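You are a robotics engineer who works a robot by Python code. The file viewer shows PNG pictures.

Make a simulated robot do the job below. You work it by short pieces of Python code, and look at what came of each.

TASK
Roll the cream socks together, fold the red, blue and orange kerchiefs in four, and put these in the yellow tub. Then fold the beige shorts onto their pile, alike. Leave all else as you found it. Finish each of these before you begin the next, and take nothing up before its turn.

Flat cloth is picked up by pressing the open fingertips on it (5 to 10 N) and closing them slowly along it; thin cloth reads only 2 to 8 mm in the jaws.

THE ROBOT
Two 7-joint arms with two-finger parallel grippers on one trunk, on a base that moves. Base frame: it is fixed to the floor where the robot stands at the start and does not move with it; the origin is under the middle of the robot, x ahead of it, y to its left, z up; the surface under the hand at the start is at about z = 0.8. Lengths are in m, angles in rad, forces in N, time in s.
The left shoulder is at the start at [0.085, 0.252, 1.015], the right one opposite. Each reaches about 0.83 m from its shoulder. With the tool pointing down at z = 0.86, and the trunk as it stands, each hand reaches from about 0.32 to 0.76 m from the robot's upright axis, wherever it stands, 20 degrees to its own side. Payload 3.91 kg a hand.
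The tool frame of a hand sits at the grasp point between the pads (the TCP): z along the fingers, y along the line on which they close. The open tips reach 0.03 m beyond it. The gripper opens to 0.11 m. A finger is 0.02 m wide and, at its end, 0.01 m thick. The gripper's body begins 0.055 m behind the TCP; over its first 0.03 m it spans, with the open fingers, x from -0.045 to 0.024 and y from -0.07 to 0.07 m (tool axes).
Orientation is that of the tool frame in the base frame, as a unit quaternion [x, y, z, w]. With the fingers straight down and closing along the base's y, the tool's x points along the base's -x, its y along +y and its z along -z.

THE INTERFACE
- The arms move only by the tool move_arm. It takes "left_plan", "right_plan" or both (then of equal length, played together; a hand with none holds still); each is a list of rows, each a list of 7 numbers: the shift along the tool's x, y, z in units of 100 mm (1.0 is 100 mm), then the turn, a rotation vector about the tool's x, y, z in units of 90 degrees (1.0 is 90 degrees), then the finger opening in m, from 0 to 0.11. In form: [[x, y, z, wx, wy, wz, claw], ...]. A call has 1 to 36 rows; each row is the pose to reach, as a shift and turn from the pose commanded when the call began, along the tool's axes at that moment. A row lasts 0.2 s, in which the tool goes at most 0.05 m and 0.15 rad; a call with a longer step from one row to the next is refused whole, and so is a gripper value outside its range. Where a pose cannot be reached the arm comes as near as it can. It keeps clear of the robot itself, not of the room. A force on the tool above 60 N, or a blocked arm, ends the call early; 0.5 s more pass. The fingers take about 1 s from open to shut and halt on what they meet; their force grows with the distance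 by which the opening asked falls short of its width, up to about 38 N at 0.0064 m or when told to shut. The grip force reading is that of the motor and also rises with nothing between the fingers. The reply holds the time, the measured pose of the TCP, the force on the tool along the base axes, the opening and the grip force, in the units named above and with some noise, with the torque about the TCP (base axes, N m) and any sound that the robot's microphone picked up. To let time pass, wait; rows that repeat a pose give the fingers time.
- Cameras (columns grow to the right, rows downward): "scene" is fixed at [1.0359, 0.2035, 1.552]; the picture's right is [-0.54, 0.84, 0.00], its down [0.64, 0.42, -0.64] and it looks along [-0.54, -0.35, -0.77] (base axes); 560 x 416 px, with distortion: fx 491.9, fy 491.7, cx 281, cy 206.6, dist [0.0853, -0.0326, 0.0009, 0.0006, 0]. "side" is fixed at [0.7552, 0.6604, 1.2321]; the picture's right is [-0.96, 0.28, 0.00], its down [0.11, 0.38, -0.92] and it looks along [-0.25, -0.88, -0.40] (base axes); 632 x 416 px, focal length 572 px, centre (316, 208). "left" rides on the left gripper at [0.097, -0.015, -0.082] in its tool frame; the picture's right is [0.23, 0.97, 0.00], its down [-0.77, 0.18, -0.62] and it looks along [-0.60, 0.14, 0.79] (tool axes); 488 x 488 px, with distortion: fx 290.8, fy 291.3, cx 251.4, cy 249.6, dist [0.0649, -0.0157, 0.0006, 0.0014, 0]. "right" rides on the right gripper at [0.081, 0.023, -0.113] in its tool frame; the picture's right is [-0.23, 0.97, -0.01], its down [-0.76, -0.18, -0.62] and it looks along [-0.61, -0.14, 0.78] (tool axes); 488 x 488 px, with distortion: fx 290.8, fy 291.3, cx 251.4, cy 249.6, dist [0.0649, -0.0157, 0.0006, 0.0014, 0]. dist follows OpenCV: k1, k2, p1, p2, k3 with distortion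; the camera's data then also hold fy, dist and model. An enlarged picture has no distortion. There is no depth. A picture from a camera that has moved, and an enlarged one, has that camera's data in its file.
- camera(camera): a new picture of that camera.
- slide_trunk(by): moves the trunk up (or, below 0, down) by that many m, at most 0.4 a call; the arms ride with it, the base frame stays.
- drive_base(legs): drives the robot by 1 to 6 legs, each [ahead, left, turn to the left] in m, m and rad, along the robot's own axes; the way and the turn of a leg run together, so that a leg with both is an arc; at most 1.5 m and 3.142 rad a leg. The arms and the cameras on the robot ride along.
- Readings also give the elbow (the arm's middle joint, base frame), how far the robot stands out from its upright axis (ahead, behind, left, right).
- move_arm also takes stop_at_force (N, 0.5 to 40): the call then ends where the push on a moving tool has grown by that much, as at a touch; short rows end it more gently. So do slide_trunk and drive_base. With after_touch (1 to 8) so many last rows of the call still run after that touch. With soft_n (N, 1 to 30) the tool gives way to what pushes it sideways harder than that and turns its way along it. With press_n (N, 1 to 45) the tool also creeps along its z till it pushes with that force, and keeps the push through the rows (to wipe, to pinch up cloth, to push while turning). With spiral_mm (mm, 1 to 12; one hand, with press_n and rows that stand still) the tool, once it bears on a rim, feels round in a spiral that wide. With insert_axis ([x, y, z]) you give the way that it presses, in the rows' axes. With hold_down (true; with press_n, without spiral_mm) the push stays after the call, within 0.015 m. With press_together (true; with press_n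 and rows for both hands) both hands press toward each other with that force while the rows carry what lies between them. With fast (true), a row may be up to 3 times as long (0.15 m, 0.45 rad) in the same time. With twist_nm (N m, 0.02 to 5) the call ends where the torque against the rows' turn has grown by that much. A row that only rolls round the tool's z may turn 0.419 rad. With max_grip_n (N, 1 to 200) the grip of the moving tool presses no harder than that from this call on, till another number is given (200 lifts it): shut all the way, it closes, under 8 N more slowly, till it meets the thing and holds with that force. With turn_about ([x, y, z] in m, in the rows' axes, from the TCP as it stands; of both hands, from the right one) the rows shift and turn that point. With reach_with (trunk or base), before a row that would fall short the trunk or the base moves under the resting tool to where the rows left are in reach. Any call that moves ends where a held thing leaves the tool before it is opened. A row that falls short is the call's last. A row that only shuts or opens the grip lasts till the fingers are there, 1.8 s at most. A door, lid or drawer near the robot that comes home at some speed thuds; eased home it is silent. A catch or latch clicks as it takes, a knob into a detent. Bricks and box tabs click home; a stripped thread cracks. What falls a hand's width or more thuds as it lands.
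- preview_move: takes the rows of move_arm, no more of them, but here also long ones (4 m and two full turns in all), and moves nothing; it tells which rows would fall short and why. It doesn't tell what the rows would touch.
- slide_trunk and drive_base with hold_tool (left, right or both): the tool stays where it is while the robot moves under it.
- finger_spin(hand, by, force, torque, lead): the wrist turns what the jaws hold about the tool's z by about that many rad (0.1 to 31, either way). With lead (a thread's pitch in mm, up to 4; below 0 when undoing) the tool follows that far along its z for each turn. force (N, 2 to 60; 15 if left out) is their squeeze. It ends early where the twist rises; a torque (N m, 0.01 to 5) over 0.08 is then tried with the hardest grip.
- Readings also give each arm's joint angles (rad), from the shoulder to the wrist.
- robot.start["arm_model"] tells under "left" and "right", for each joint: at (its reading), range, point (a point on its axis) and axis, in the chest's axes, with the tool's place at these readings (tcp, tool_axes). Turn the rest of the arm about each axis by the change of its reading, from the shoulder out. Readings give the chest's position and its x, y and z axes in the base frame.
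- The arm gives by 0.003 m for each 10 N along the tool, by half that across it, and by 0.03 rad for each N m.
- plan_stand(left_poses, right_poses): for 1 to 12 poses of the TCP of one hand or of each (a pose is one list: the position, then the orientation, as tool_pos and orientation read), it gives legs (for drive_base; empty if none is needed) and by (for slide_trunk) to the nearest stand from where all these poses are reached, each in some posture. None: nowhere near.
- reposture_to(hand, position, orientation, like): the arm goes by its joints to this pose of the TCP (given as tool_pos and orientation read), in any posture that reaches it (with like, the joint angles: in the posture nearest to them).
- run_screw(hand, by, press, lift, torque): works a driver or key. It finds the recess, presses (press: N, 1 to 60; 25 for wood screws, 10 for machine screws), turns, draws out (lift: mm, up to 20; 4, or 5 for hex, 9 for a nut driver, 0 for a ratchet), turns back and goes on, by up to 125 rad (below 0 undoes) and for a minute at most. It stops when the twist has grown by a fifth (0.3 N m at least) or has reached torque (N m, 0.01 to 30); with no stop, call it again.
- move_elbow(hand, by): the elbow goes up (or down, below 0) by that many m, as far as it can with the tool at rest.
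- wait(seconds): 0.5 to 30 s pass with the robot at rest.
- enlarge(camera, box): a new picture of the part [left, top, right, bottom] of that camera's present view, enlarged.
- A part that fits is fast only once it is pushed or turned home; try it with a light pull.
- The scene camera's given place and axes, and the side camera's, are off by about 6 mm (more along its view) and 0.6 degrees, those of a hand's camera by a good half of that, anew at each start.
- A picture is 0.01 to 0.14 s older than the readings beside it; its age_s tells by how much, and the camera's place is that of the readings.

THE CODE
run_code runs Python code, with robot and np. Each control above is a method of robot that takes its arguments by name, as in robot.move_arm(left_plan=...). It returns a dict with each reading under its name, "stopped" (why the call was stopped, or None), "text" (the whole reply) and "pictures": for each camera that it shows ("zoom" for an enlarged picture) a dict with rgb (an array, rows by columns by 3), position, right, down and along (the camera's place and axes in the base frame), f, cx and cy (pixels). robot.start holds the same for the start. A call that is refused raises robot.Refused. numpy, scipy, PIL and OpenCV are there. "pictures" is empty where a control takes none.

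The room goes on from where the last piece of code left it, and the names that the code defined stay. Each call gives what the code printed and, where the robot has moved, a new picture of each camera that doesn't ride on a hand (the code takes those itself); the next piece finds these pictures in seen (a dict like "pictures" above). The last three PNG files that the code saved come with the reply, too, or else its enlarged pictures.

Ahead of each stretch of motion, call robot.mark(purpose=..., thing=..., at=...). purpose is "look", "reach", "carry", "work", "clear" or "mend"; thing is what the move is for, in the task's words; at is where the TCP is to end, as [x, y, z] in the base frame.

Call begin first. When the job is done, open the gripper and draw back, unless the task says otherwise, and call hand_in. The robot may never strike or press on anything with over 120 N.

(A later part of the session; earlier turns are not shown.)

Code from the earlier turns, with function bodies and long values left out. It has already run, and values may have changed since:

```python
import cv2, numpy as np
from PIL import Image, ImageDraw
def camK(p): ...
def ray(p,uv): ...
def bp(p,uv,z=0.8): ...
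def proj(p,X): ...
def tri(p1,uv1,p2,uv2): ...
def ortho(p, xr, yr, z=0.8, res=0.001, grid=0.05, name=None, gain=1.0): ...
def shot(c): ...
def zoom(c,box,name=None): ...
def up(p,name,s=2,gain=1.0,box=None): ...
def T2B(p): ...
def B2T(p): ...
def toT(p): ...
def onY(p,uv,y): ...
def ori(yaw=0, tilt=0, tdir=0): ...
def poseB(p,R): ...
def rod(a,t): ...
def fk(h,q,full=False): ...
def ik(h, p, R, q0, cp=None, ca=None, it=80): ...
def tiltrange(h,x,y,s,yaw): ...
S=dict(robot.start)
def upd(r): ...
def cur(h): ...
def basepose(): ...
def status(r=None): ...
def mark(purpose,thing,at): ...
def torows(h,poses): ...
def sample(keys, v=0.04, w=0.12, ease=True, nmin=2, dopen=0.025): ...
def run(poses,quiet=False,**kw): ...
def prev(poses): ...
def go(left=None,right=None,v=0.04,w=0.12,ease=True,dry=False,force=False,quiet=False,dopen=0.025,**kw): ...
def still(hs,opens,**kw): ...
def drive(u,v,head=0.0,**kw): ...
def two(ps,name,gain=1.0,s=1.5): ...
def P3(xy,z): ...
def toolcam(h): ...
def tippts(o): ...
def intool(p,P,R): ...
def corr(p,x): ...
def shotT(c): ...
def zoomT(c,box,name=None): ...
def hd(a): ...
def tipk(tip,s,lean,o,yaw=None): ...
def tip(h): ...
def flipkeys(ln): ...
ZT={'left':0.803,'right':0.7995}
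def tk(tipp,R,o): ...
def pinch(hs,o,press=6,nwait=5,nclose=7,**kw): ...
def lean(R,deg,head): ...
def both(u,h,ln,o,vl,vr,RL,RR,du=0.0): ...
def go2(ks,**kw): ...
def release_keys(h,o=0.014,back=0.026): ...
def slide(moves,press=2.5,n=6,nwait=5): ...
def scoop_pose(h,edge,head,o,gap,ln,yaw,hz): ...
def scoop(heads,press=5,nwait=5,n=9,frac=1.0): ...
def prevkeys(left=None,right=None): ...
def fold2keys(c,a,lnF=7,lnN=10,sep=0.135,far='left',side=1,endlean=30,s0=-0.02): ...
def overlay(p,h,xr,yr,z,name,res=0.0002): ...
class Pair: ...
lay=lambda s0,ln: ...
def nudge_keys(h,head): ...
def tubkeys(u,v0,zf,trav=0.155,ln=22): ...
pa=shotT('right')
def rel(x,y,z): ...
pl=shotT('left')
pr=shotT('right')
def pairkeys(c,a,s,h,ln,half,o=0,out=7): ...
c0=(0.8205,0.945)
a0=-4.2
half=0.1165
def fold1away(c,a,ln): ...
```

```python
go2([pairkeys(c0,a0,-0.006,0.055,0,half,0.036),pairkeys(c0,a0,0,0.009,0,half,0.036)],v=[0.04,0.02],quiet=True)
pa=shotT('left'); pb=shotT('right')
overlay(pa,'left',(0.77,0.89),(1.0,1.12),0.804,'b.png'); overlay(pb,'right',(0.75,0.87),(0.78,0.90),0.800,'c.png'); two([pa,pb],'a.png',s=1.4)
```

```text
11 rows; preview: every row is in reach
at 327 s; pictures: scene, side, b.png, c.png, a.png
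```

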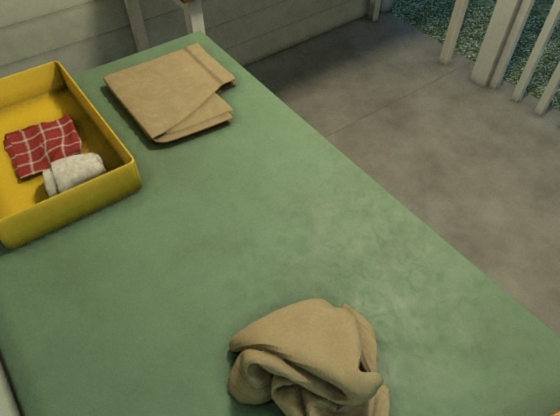

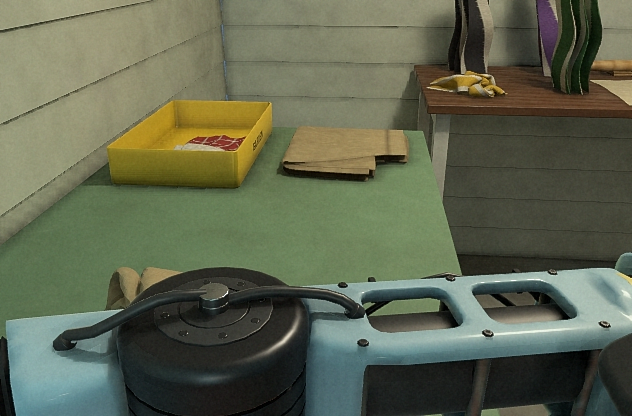

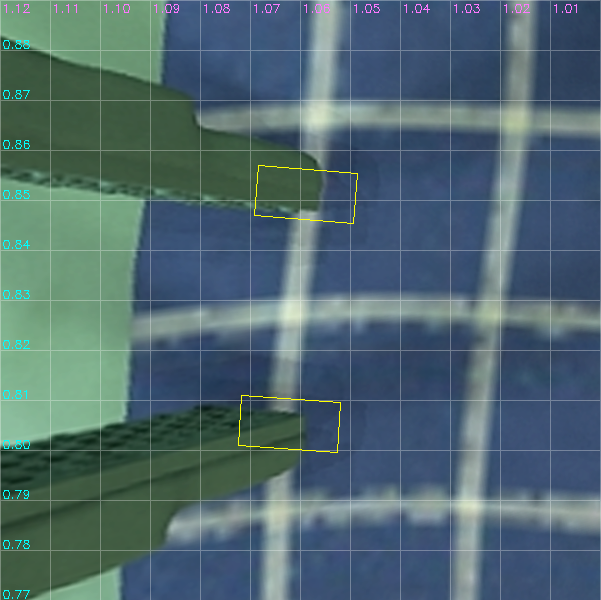

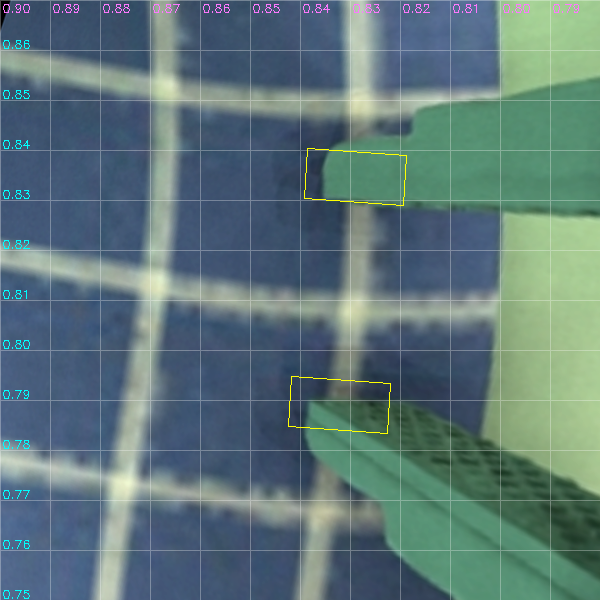

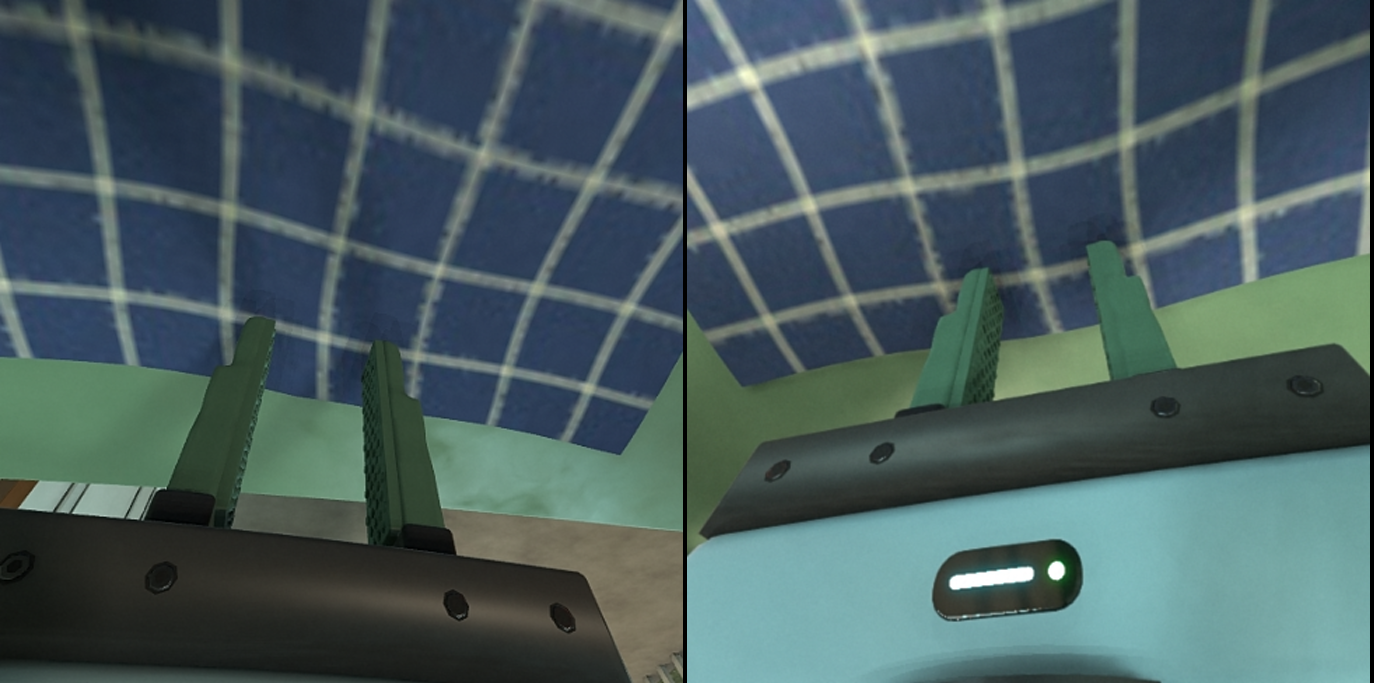

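```python
go(left=[(cur('left')[0]+[-0.0012,0,-0.004],None,0.036)],right=[(cur('right')[0]+[-0.003,0,-0.004],None,0.036)],ease=False,quiet=True)
r=pinch(['left','right'],0.036,press=6,nwait=4)
two([shotT('left'),shotT('right')],'a.png',s=1.4)
if not r['stopped'] and min(S['left_opening'],S['right_opening'])>0.0012:
    tl_,tr_=tip('left'),tip('right'); half=np.linalg.norm((tl_-tr_)[:2])/2-0.0003; c0=((tl_+tr_)/2)[:2]
    c=(0.62,0.885); a=20
    mark('work','blue kerchief',(0.64,1.02,0.84))
    ks=[pairkeys(c0,a0,-0.025,0.06,0,half),pairkeys((0.72,0.915),8,-0.03,0.15,0,half),pairkeys(c,a,-0.088,0.165,0,half)]
    go2(ks,v=0.028)
    two([shotT('left'),shotT('right')],'b.png',s=1.4)
```

```text
2 rows; preview: every row is in reach
left p [0.8272 1.0638 0.8344] z [-0.01 -0.12 -0.99] yaw 85.7 open 0.0018 grip 38.7 F [-0.9 -1.9  6.6] elb [0.53 1.17 1.02]
right p [0.8073 0.8262 0.8305] z [ 0.01  0.13 -0.99] yaw -94.2 open 0.0018 grip 37.9 F [4.4 0.8 5.6] elb [0.54 0.64 1.02]
t 331.5 base [0.125 0.835 0.007]
17 rows; preview: every row is in reach
left p [0.4972 0.9671 0.9963] z [ 0.04 -0.11 -0.99] yaw -250.0 open 0.0018 grip 38.6 F [-0.4 -1.  -0.3] elb [0.45 1.29 1.13]
right p [0.5795 0.7429 0.9903] z [-0.04  0.11 -0.99] yaw -70.1 open 0.0018 grip 37.9 F [ 4.   0.2 -2.8] elb [0.5  0.44 1.1 ]
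t 335.4 base [0.125 0.835 0.007]
at 337 s; pictures: scene, side, a.png, b.png
```

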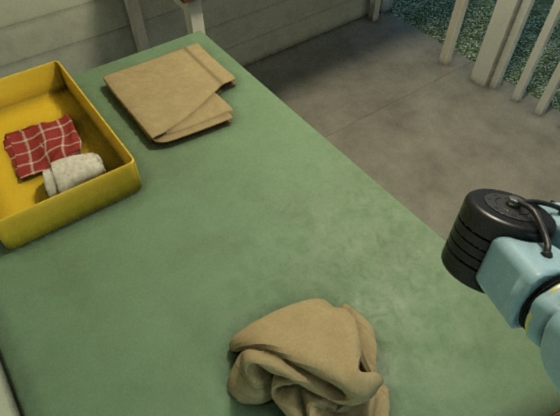

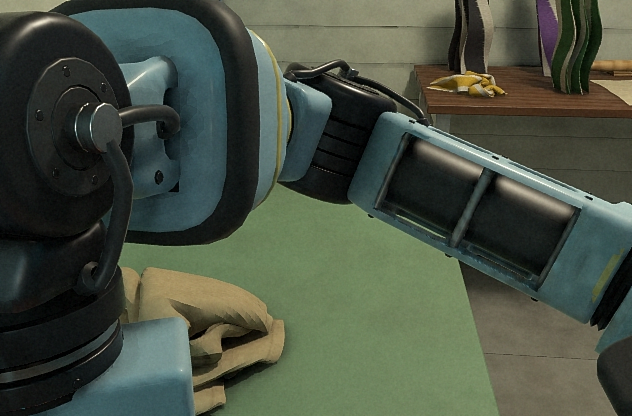

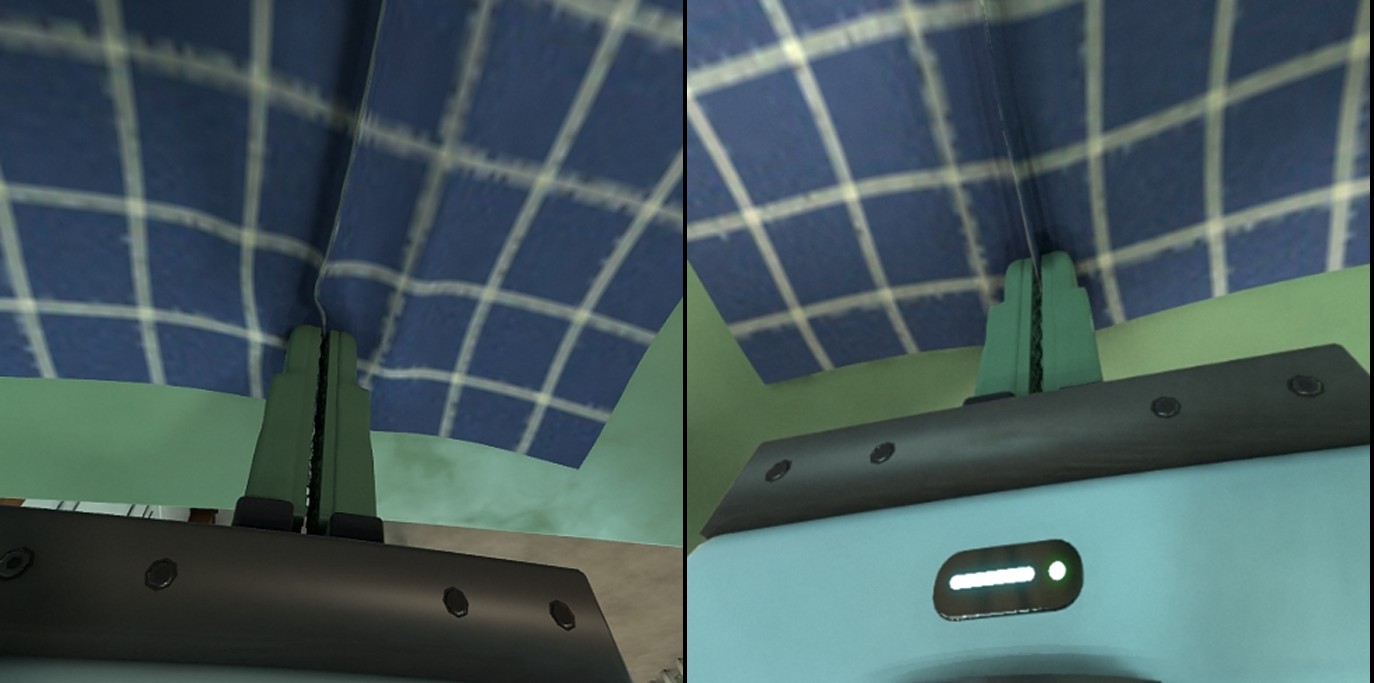

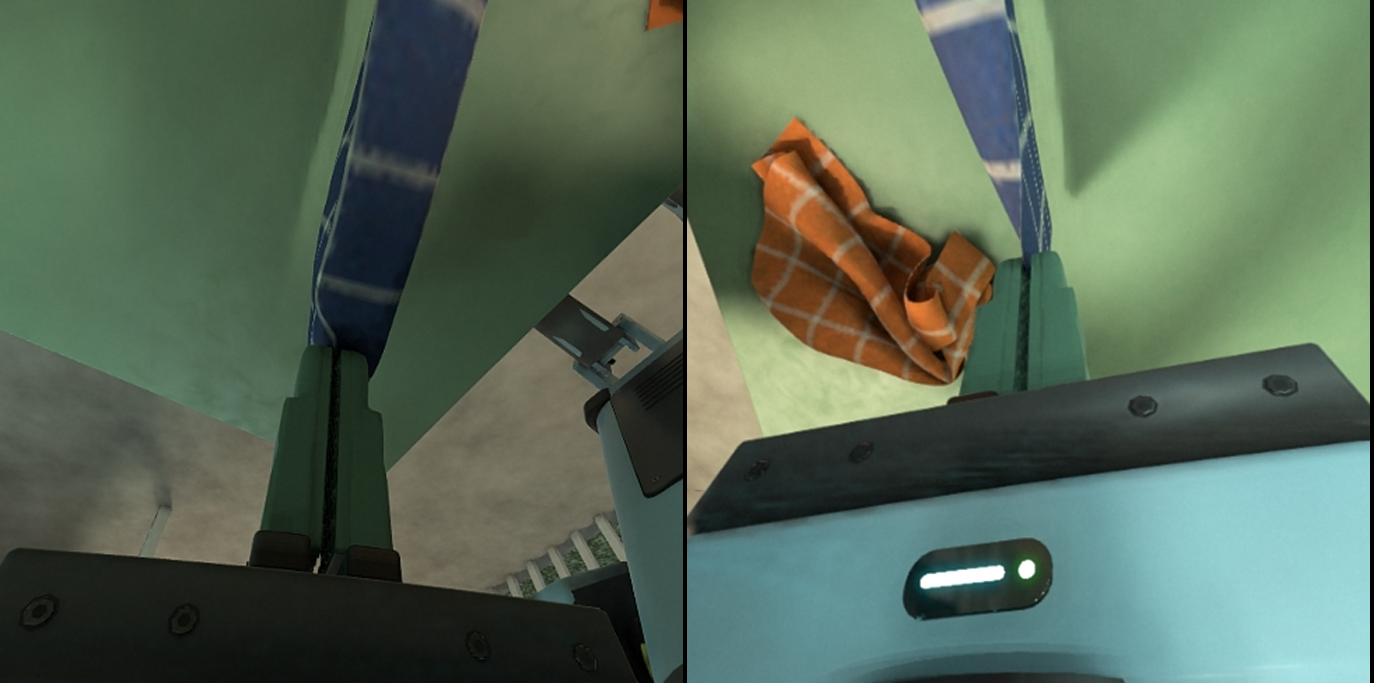

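```python
go2([pairkeys(c,a,-0.083,0.148,0,half),pairkeys(c,a,-0.063,0.126,-4,half),pairkeys(c,a,0.0,0.068,-14,half),pairkeys(c,a,0.063,0.011,-25,half-0.0005)],v=0.018)
two([shotT('left'),shotT('right')],'a.png',s=1.4)
mark('reach','blue kerchief',(0.68,0.91,0.835))
d=hd(a); e=hd(a+90); c3=P3(c,0); RF=ori(a+180,8,a+180); RN=ori(a,14,a)
kl=nudge_keys('left',a); kr=nudge_keys('right',a)
kl=[(kl[0][0]-0.006*d,kl[0][1],0.026),(kl[1][0]-0.01*d,lean(kl[1][1],8,a),0.03)]; kr=[(kr[0][0]-0.006*d,kr[0][1],0.026),(kr[1][0]-0.01*d,lean(kr[1][1],8,a),0.03)]
go(left=kl+[tk((0.66,1.0,0.90),ori(150),0.04),tk(P3(c3+0.085*d,0.915),RF,0.044)],right=kr+[tk((0.64,0.78,0.89),ori(-40),0.04),tk(P3(c3-0.07*d,0.905),RN,0.044)],v=[0.006,0.012,0.04,0.04],w=0.14,dopen=0.01)
pa=shotT('left'); pb=shotT('right')
ortho(pa,(0.47,0.79),(0.68,1.08),z=0.804,res=0.0004,grid=0.02,name='b.png',gain=1.4)
ortho(pb,(0.47,0.79),(0.68,1.08),z=0.802,res=0.0004,grid=0.02,name='c.png',gain=1.2)
```

```text
15 rows; preview: every row is in reach
left p [0.6507 1.0222 0.8433] z [-0.35 -0.26 -0.9 ] yaw -249.9 open 0.0018 grip 38.1 F [-0.7 -0.6 -0.2] elb [0.49 1.28 1.02]
right p [0.731  0.8004 0.8366] z [-0.44 -0.03 -0.9 ] yaw -69.8 open 0.0018 grip 38.2 F [ 4.2 -0.8 -2. ] elb [0.54 0.67 1.01]
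t 340.7 base [0.125 0.835 0.007]
20 rows; preview: right hand would fall short: row 2, 3, 4 (row 2: the arm is stretched; short by 0.004 m and 0.0 rad; another posture of the arm reaches the last pose; with reach_with the robot looks for a place from which the rows are in reach)
Traceback (most recent call last):
  File "code92", line 8, in <module>
    go(left=kl+[tk((0.66,1.0,0.90),ori(150),0.04),tk(P3(c3+0.085*d,0.915),RF,0.044)],right=kr+[tk((0.64,0.78,0.89),ori(-40),0.04),tk(P3(c3-0.07*d,0.905),RN,0.044)],v=[0.006,0.012,0.04,0.04],w=0.14,dopen=0.01)
    ~~^^^^^^^^^^^^^^^^^^^^^^^^^^^^^^^^^^^^^^^^^^^^^^^^^^^^^^^^^^^^^^^^^^^^^^^^^^^^^^^^^^^^^^^^^^^^^^^^^^^^^^^^^^^^^^^^^^^^^^^^^^^^^^^^^^^^^^^^^^^^^^^^^^^^^^^^^^^^^^^^^^^^^^^^^^^^^^^^^^^^^^^^^^^^^^^^^^^^^^^^^^
  File "code8", line 67, in go
    if not ok and not force: raise RuntimeError('would fall short')
                             ^^^^^^^^^^^^^^^^^^^^^^^^^^^^^^^^^^^^^^
RuntimeError: would fall short
at 341 s; pictures: scene, side, a.png
```

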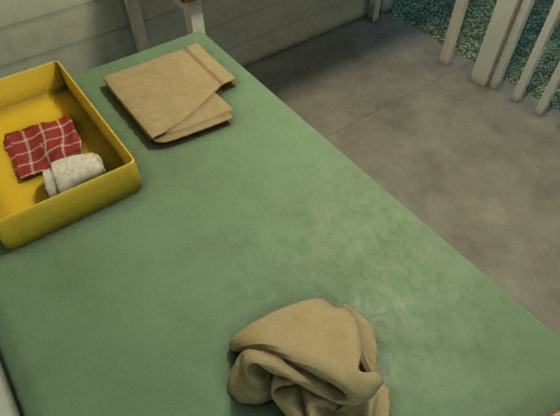

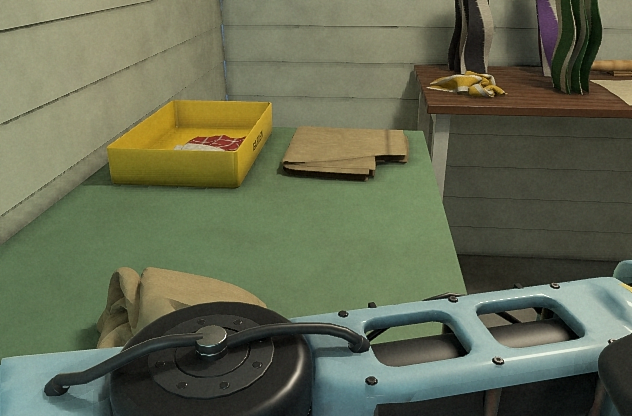

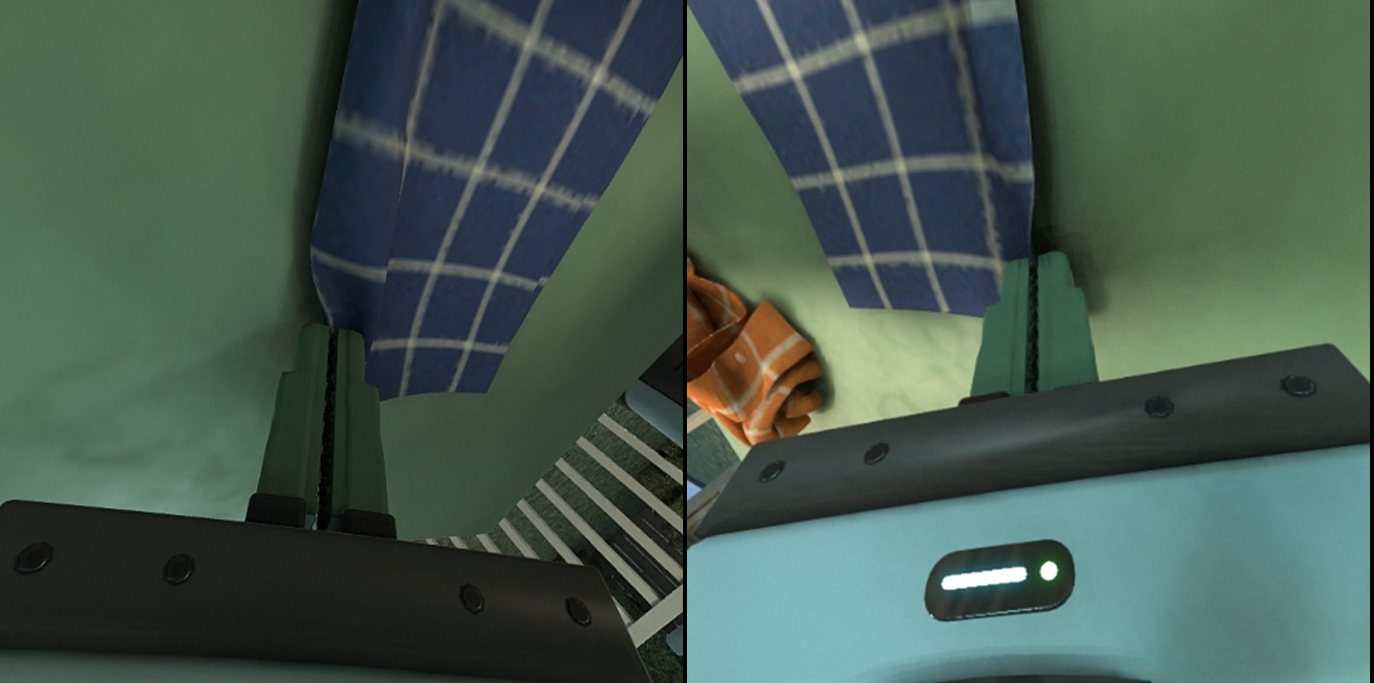

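```python
import inspect
status()
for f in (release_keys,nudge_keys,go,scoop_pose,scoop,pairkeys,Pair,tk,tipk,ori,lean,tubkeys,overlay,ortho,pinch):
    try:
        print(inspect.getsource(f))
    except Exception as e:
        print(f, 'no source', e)
```

```text
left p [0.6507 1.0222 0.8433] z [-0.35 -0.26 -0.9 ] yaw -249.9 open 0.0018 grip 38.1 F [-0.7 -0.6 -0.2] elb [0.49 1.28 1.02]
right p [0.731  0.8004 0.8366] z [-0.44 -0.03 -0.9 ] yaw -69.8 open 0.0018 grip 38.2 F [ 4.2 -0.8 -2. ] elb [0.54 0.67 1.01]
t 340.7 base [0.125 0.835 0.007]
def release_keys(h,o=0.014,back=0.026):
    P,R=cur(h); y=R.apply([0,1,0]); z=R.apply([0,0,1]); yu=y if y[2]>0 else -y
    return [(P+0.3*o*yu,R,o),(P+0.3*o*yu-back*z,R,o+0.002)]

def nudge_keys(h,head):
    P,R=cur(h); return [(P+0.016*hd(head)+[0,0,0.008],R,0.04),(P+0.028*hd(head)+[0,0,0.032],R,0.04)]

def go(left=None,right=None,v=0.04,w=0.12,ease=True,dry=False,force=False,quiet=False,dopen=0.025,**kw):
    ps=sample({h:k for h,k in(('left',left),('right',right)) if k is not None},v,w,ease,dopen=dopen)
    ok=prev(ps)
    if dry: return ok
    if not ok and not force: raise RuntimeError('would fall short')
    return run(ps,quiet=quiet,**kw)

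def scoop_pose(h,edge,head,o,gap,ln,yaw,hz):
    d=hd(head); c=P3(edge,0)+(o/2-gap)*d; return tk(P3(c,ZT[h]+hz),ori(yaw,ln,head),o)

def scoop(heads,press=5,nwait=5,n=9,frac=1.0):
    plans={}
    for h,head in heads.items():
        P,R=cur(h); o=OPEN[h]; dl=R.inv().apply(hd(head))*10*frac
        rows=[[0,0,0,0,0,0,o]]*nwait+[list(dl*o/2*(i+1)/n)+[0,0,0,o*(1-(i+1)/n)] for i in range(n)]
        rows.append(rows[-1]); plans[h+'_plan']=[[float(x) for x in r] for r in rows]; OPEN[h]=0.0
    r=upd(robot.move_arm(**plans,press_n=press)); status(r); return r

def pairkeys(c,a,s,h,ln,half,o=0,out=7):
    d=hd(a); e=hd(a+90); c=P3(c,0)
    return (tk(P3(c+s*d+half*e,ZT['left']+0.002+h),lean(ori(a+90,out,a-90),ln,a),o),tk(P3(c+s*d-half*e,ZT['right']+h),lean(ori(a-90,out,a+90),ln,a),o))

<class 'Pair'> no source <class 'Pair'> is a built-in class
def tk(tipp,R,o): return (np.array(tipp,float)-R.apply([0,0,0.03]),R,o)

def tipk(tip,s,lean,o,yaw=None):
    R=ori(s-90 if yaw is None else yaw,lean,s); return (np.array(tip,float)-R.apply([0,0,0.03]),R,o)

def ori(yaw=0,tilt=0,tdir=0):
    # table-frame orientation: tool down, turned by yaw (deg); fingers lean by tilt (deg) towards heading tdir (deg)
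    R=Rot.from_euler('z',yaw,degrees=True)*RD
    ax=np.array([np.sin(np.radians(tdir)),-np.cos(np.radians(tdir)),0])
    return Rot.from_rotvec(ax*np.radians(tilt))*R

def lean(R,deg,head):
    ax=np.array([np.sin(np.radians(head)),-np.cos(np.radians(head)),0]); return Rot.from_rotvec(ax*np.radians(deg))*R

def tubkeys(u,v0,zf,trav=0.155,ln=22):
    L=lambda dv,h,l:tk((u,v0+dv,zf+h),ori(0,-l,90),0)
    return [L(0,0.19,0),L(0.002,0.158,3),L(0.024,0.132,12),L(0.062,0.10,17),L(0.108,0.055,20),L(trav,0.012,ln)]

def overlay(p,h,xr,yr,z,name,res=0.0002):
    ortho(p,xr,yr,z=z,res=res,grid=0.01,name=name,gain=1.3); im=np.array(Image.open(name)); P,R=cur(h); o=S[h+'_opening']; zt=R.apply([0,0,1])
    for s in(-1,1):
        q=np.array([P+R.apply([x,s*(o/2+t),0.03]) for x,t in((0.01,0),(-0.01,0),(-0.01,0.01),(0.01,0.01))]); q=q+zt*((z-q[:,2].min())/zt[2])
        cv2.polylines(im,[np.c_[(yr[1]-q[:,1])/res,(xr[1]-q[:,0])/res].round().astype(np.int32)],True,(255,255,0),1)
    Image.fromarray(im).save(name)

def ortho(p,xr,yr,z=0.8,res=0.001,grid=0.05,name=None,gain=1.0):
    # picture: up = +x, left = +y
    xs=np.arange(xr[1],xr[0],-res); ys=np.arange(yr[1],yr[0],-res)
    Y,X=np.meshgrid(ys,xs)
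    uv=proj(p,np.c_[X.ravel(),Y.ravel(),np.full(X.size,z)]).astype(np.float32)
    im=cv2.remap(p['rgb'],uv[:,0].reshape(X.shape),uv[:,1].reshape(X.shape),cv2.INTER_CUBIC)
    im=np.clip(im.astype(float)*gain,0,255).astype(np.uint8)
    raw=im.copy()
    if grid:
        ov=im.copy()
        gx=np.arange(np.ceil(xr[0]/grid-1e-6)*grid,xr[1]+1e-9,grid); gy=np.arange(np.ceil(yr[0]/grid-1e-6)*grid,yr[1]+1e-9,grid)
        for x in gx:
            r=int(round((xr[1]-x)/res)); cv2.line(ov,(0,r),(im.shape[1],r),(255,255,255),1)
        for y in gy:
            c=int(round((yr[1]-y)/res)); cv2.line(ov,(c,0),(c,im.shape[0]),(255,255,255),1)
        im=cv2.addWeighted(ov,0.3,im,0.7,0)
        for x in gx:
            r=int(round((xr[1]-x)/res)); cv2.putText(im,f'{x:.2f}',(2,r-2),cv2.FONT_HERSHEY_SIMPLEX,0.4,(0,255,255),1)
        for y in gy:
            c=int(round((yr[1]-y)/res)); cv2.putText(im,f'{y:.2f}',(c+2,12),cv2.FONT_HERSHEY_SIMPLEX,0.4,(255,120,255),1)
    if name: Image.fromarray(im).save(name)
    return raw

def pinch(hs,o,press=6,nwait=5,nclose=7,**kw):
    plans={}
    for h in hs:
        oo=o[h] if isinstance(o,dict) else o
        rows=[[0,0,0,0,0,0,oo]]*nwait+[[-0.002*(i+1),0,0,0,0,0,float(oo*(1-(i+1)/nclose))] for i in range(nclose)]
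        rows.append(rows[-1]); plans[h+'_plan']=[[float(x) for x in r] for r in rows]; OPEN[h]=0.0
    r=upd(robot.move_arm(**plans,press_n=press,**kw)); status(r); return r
at 341 s; pictures: none, as the robot has not moved
```

```python
pl=shotT('left'); pr=shotT('right')
two([pl,pr],'a.png')
ortho(pl,(0.45,0.80),(0.68,1.10),z=0.803,res=0.0006,name='b.png',gain=1.3)
ortho(pr,(0.45,0.80),(0.68,1.10),z=0.803,res=0.0006,name='c.png',gain=1.3)
print(tip('left'),tip('right'))
```

```text
[0.64015245 1.01452795 0.81627662] [0.7178473  0.79953721 0.80962689]
at 341 s; pictures: a.png, b.png, c.png
```

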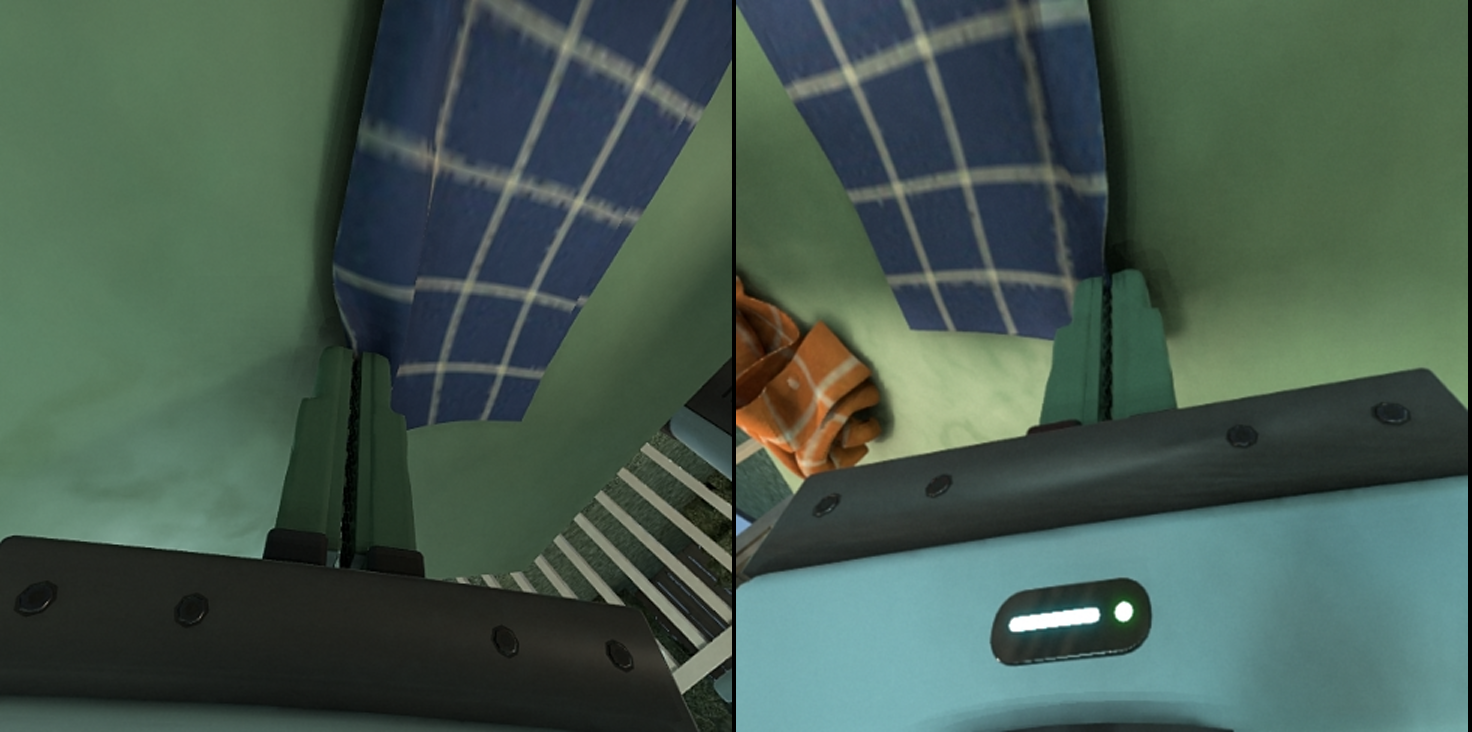

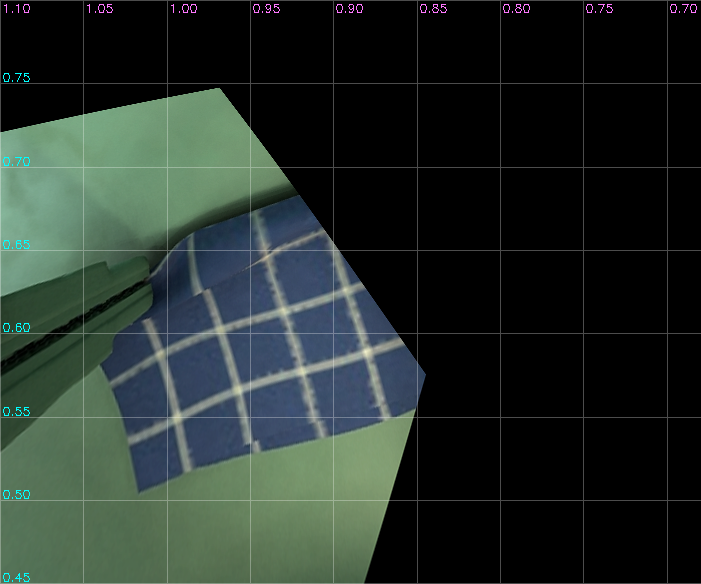

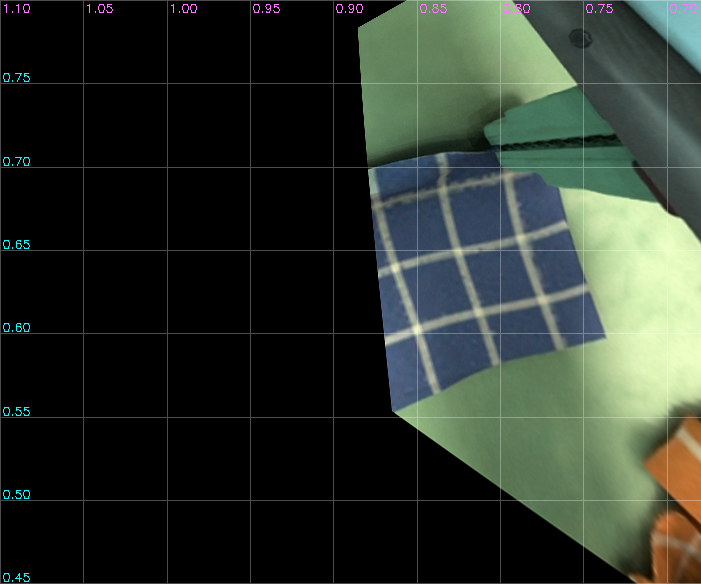

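```python
a=18; c=np.array([0.62,0.89,0])
tl,tr=tip('left'),tip('right'); Rl,Rr=cur('left')[1],cur('right')[1]
d=hd(20)
RF=ori(a+180,8,a+180); RN=ori(a,14,a)
L=[tk(tl+0.012*d+[0,0,0.002],lean(Rl,10,20),0.03), tk(tl+0.026*d+[0,0,0.028],lean(Rl,20,20),0.04),
   tk((0.69,1.0,0.875),ori(150,6,250),0.048), tk(P3(c+0.088*hd(a),0.858),RF,0.055)]
R=[tk(tr+0.010*d+[0,0,0.003],lean(Rr,10,20),0.03), tk(tr+0.020*d+[0,0,0.03],lean(Rr,20,20),0.04),
   tk((0.635,0.795,0.875),ori(-30,7,60),0.048), tk(P3(c-0.075*hd(a),0.858),RN,0.055)]
print(go(left=L,right=R,dry=True,v=[0.015,0.025,0.035,0.035],w=0.13))
```

```text
17 rows; preview: every row is in reach
True
at 341 s; pictures: scene, side
```

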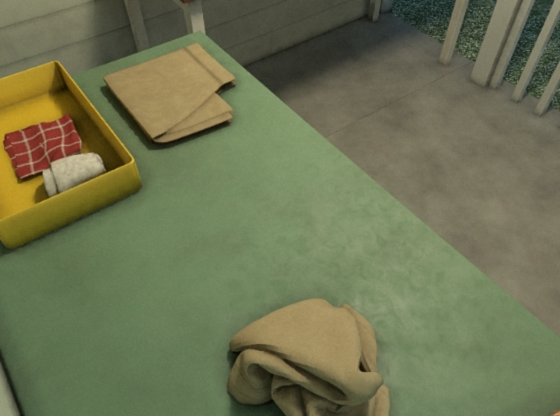

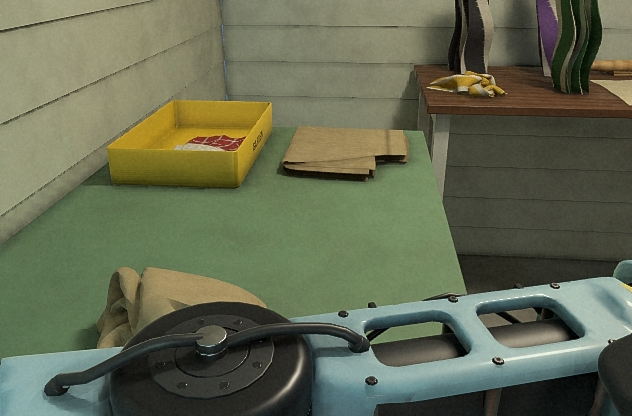

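```python
mark('reach','blue kerchief',P3(c-0.075*hd(a),0.888))
go(left=L,right=R,v=[0.015,0.025,0.035,0.035],w=0.13)
pl=shotT('left'); pr=shotT('right')
two([pl,pr],'a.png')
ortho(pl,(0.48,0.78),(0.70,1.08),z=0.803,res=0.0005,name='b.png',gain=1.3,grid=0.02)
ortho(pr,(0.48,0.78),(0.70,1.08),z=0.803,res=0.0005,name='c.png',gain=1.3,grid=0.02)
```

```text
17 rows; preview: every row is in reach
left p [0.7077 0.9188 0.8876] z [-0.14 -0.05 -0.99] yaw -161.9 open 0.054 grip 0.2 F [-1.  -0.4 -0.2] elb [0.53 1.16 1.08]
right p [0.5423 0.8643 0.8878] z [ 0.23  0.07 -0.97] yaw 17.9 open 0.054 grip 0.1 F [-1.3  0.9 -0.2] elb [0.54 0.54 1.08]
t 344.7 base [0.125 0.835 0.007]
at 345 s; pictures: scene, side, a.png, b.png, c.png
```

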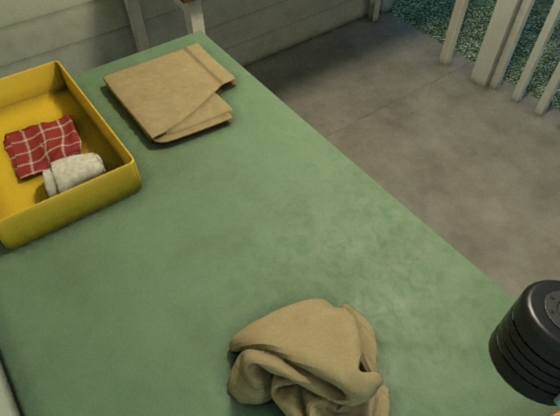

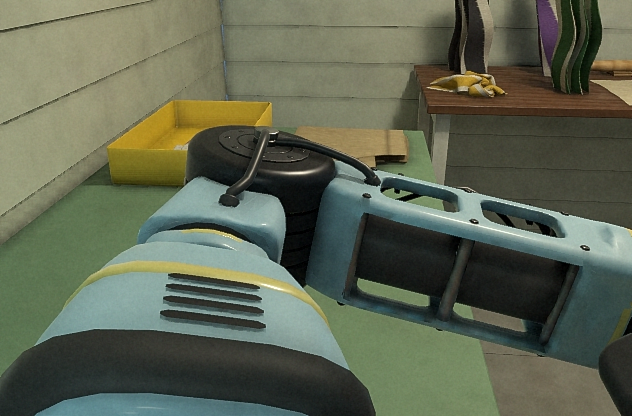

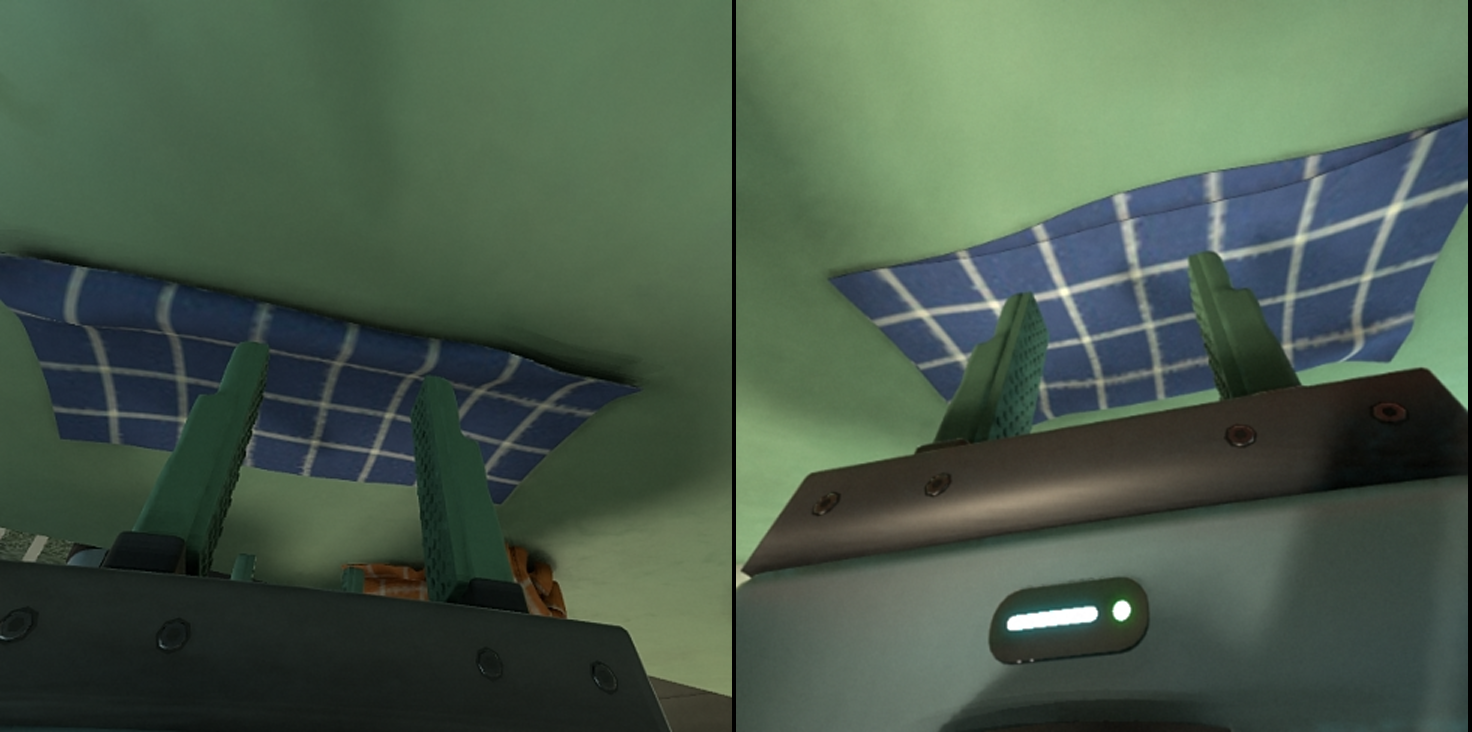

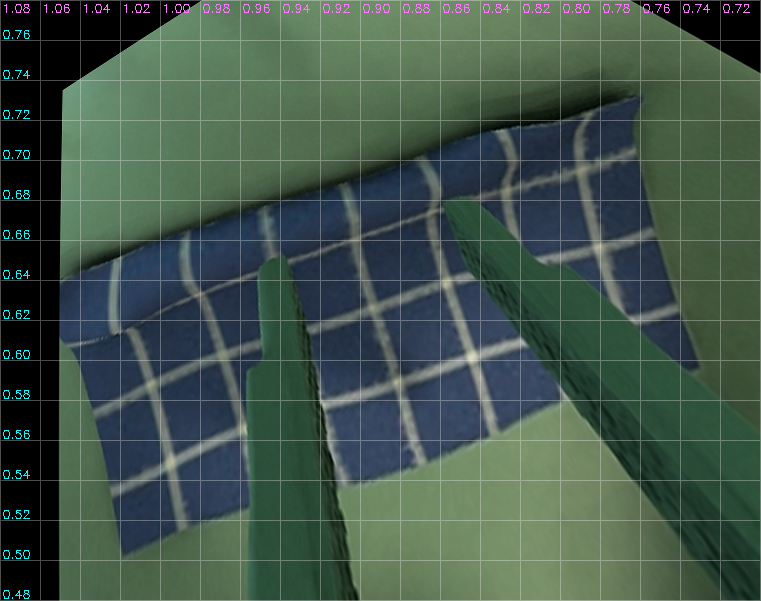

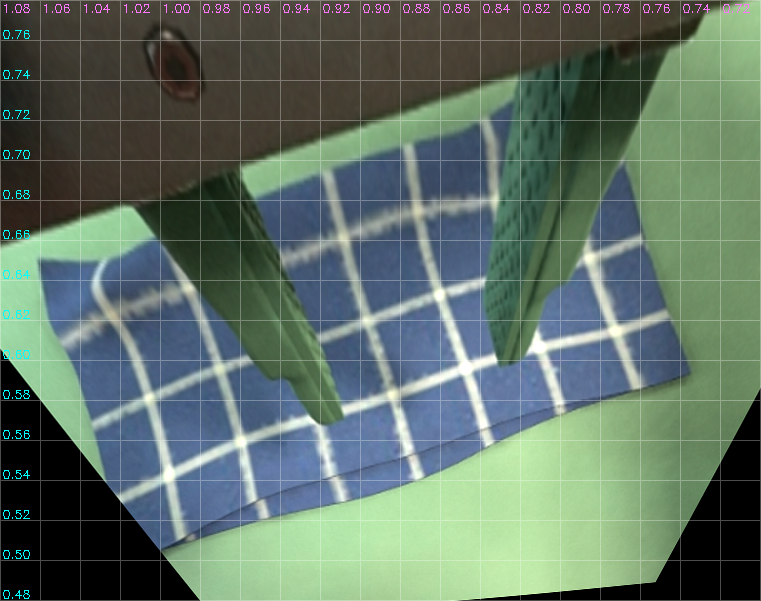

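```python
a=18
far=np.array([0.692,0.912,0])-0.013*hd(a); near=np.array([0.540,0.871,0])+0.0125*hd(a)+0.002*hd(a+90)
RF=ori(a+180,8,a+180); RN=ori(a,14,a)
kL=tk(P3(far,ZT['left']+0.016),RF,0.055); kR=tk(P3(near,ZT['right']+0.012),RN,0.055)
def ov2(p,key,xr,yr,z,name,res=0.0002):
    ortho(p,xr,yr,z=z,res=res,grid=0.01,name=name,gain=1.3); im=np.array(Image.open(name)); P,R,o=key
    for s in(-1,1):
        q=np.array([P+R.apply([x,s*(o/2+t),0.03]) for x,t in((0.01,0),(-0.01,0),(-0.01,0.01),(0.01,0.01))])
        cv2.polylines(im,[np.c_[(yr[1]-q[:,1])/res,(xr[1]-q[:,0])/res].round().astype(np.int32)],True,(255,255,0),1)
    Image.fromarray(im).save(name)
ov2(pr,kR,(0.51,0.60),(0.80,0.95),0.801,'a.png')
ov2(pl,kL,(0.63,0.73),(0.84,0.99),0.81,'b.png')
for head in (-72,108):
    sh=0.0275*hd(-72)
    def K(dist,h,ln): return (tk(P3(far,ZT['left']+h)+sh+dist*hd(head),lean(RF,ln,head+180),0),tk(P3(near,ZT['right']+h)+sh+dist*hd(head),lean(RN,ln,head+180),0))
    s0=-0.075 if head<0 else -0.04
    ks=[(kL,kR),K(0,0,0),K(s0,0.148,0),K(s0+0.048,0.108,19),K(s0+0.142,0.008,18),K(s0+0.17,0.04,18)]
    print(head, go(left=[k[0] for k in ks],right=[k[1] for k in ks],dry=True,v=0.045,w=0.14))
```

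```text
20 rows; preview: left hand would fall short: row 18, 19, 20 (row 18: the arm would meet the robot's body; short by 0.023 m and 0.0 rad; no clear posture reaches the last pose from here; it does with the base 0.1 m ahead and 0.0 to the left; it does with the tool turned by [-0.035, -0.489, -0.157] rad about the base axes; with reach_with the robot looks for a place from which the rows are in reach)
-72 False
19 rows; preview: right hand would fall short: row 17, 18, 19 (row 17: the arm would meet the robot's body; short by 0.012 m and 0.0 rad; the last pose is in reach with the trunk moved by 0.15 m; with reach_with the robot looks for a place from which the rows are in reach)
108 False
at 345 s; pictures: scene, side, a.png, b.png
```

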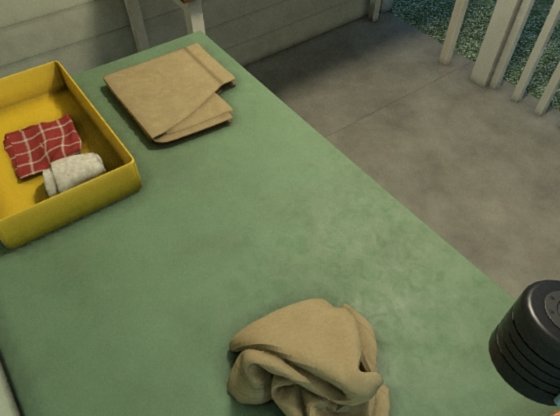

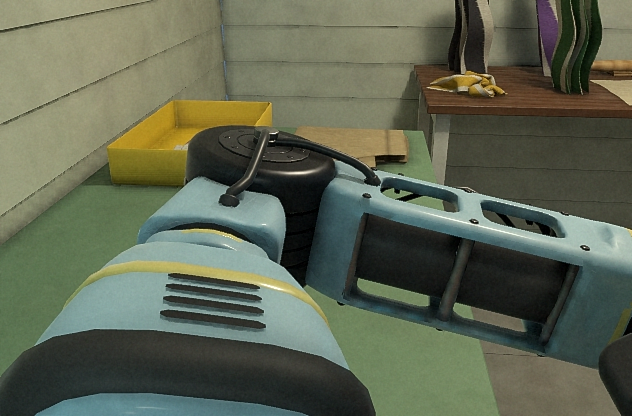

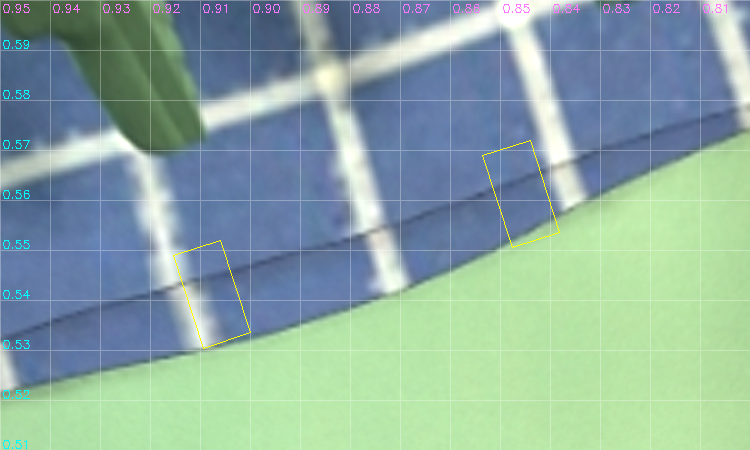

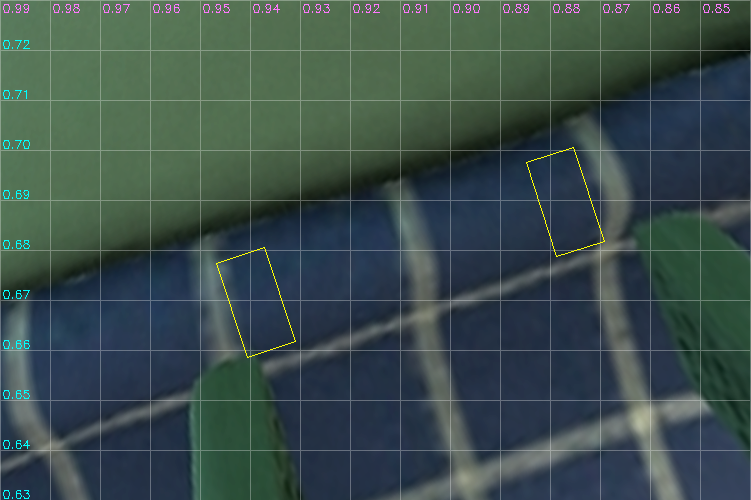

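```python
near=np.array([0.5415,0.871,0])+0.0135*hd(a)+0.002*hd(a+90)
far=np.array([0.693,0.911,0])-0.0115*hd(a)
kL=tk(P3(far,ZT['left']+0.010),RF,0.055); kR=tk(P3(near,ZT['right']+0.010),RN,0.055)
head=108; s0=-0.07
ks=[(kL,kR),K(0,0,0),K(s0,0.148,0),K(s0+0.048,0.108,19),K(s0+0.142,0.008,18),K(s0+0.17,0.04,18)]
assert go(left=[k[0] for k in ks],right=[k[1] for k in ks],dry=True,v=0.045,w=0.14)
mark('reach','blue kerchief',kR[0])
go(left=[kL],right=[kR],v=0.02)
pl=shotT('left'); pr=shotT('right')
overlay(pr,'right',(0.51,0.60),(0.80,0.95),0.801,'a.png')
overlay(pl,'left',(0.63,0.73),(0.84,0.99),0.808,'b.png')
two([pl,pr],'c.png')
```

```text
20 rows; preview: right hand would fall short: row 20 (row 20: the arm would meet the robot's body; short by 0.007 m and 0.0 rad; another posture of the arm reaches the last pose; with reach_with the robot looks for a place from which the rows are in reach)
Traceback (most recent call last):
  File "code98", line 6, in <module>
    assert go(left=[k[0] for k in ks],right=[k[1] for k in ks],dry=True,v=0.045,w=0.14)
           ~~^^^^^^^^^^^^^^^^^^^^^^^^^^^^^^^^^^^^^^^^^^^^^^^^^^^^^^^^^^^^^^^^^^^^^^^^^^
AssertionError
at 345 s; pictures: scene, side
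```

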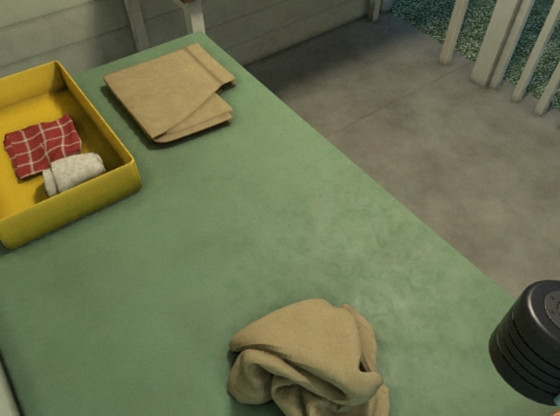

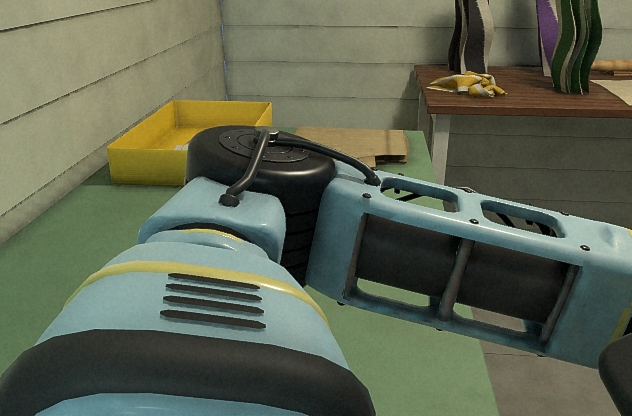

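```python
mark('reach','blue kerchief',kR[0])
go(left=[kL],right=[kR],v=0.02)
pl=shotT('left'); pr=shotT('right')
overlay(pr,'right',(0.51,0.60),(0.80,0.95),0.801,'a.png')
overlay(pl,'left',(0.63,0.73),(0.84,0.99),0.808,'b.png')
two([pl,pr],'c.png')
```

```text
5 rows; preview: every row is in reach
left p [0.6855 0.909  0.8434] z [-0.13 -0.04 -0.99] yaw -162.0 open 0.054 grip 0.1 F [-0.7 -0.7  0. ] elb [0.53 1.17 1.06]
right p [0.5459 0.8753 0.8383] z [ 0.23  0.08 -0.97] yaw 17.9 open 0.054 grip 0.1 F [-1.4  0.8  0.1] elb [0.54 0.56 1.05]
t 346.1 base [0.125 0.835 0.007]
at 346 s; pictures: scene, side, a.png, b.png, c.png
```

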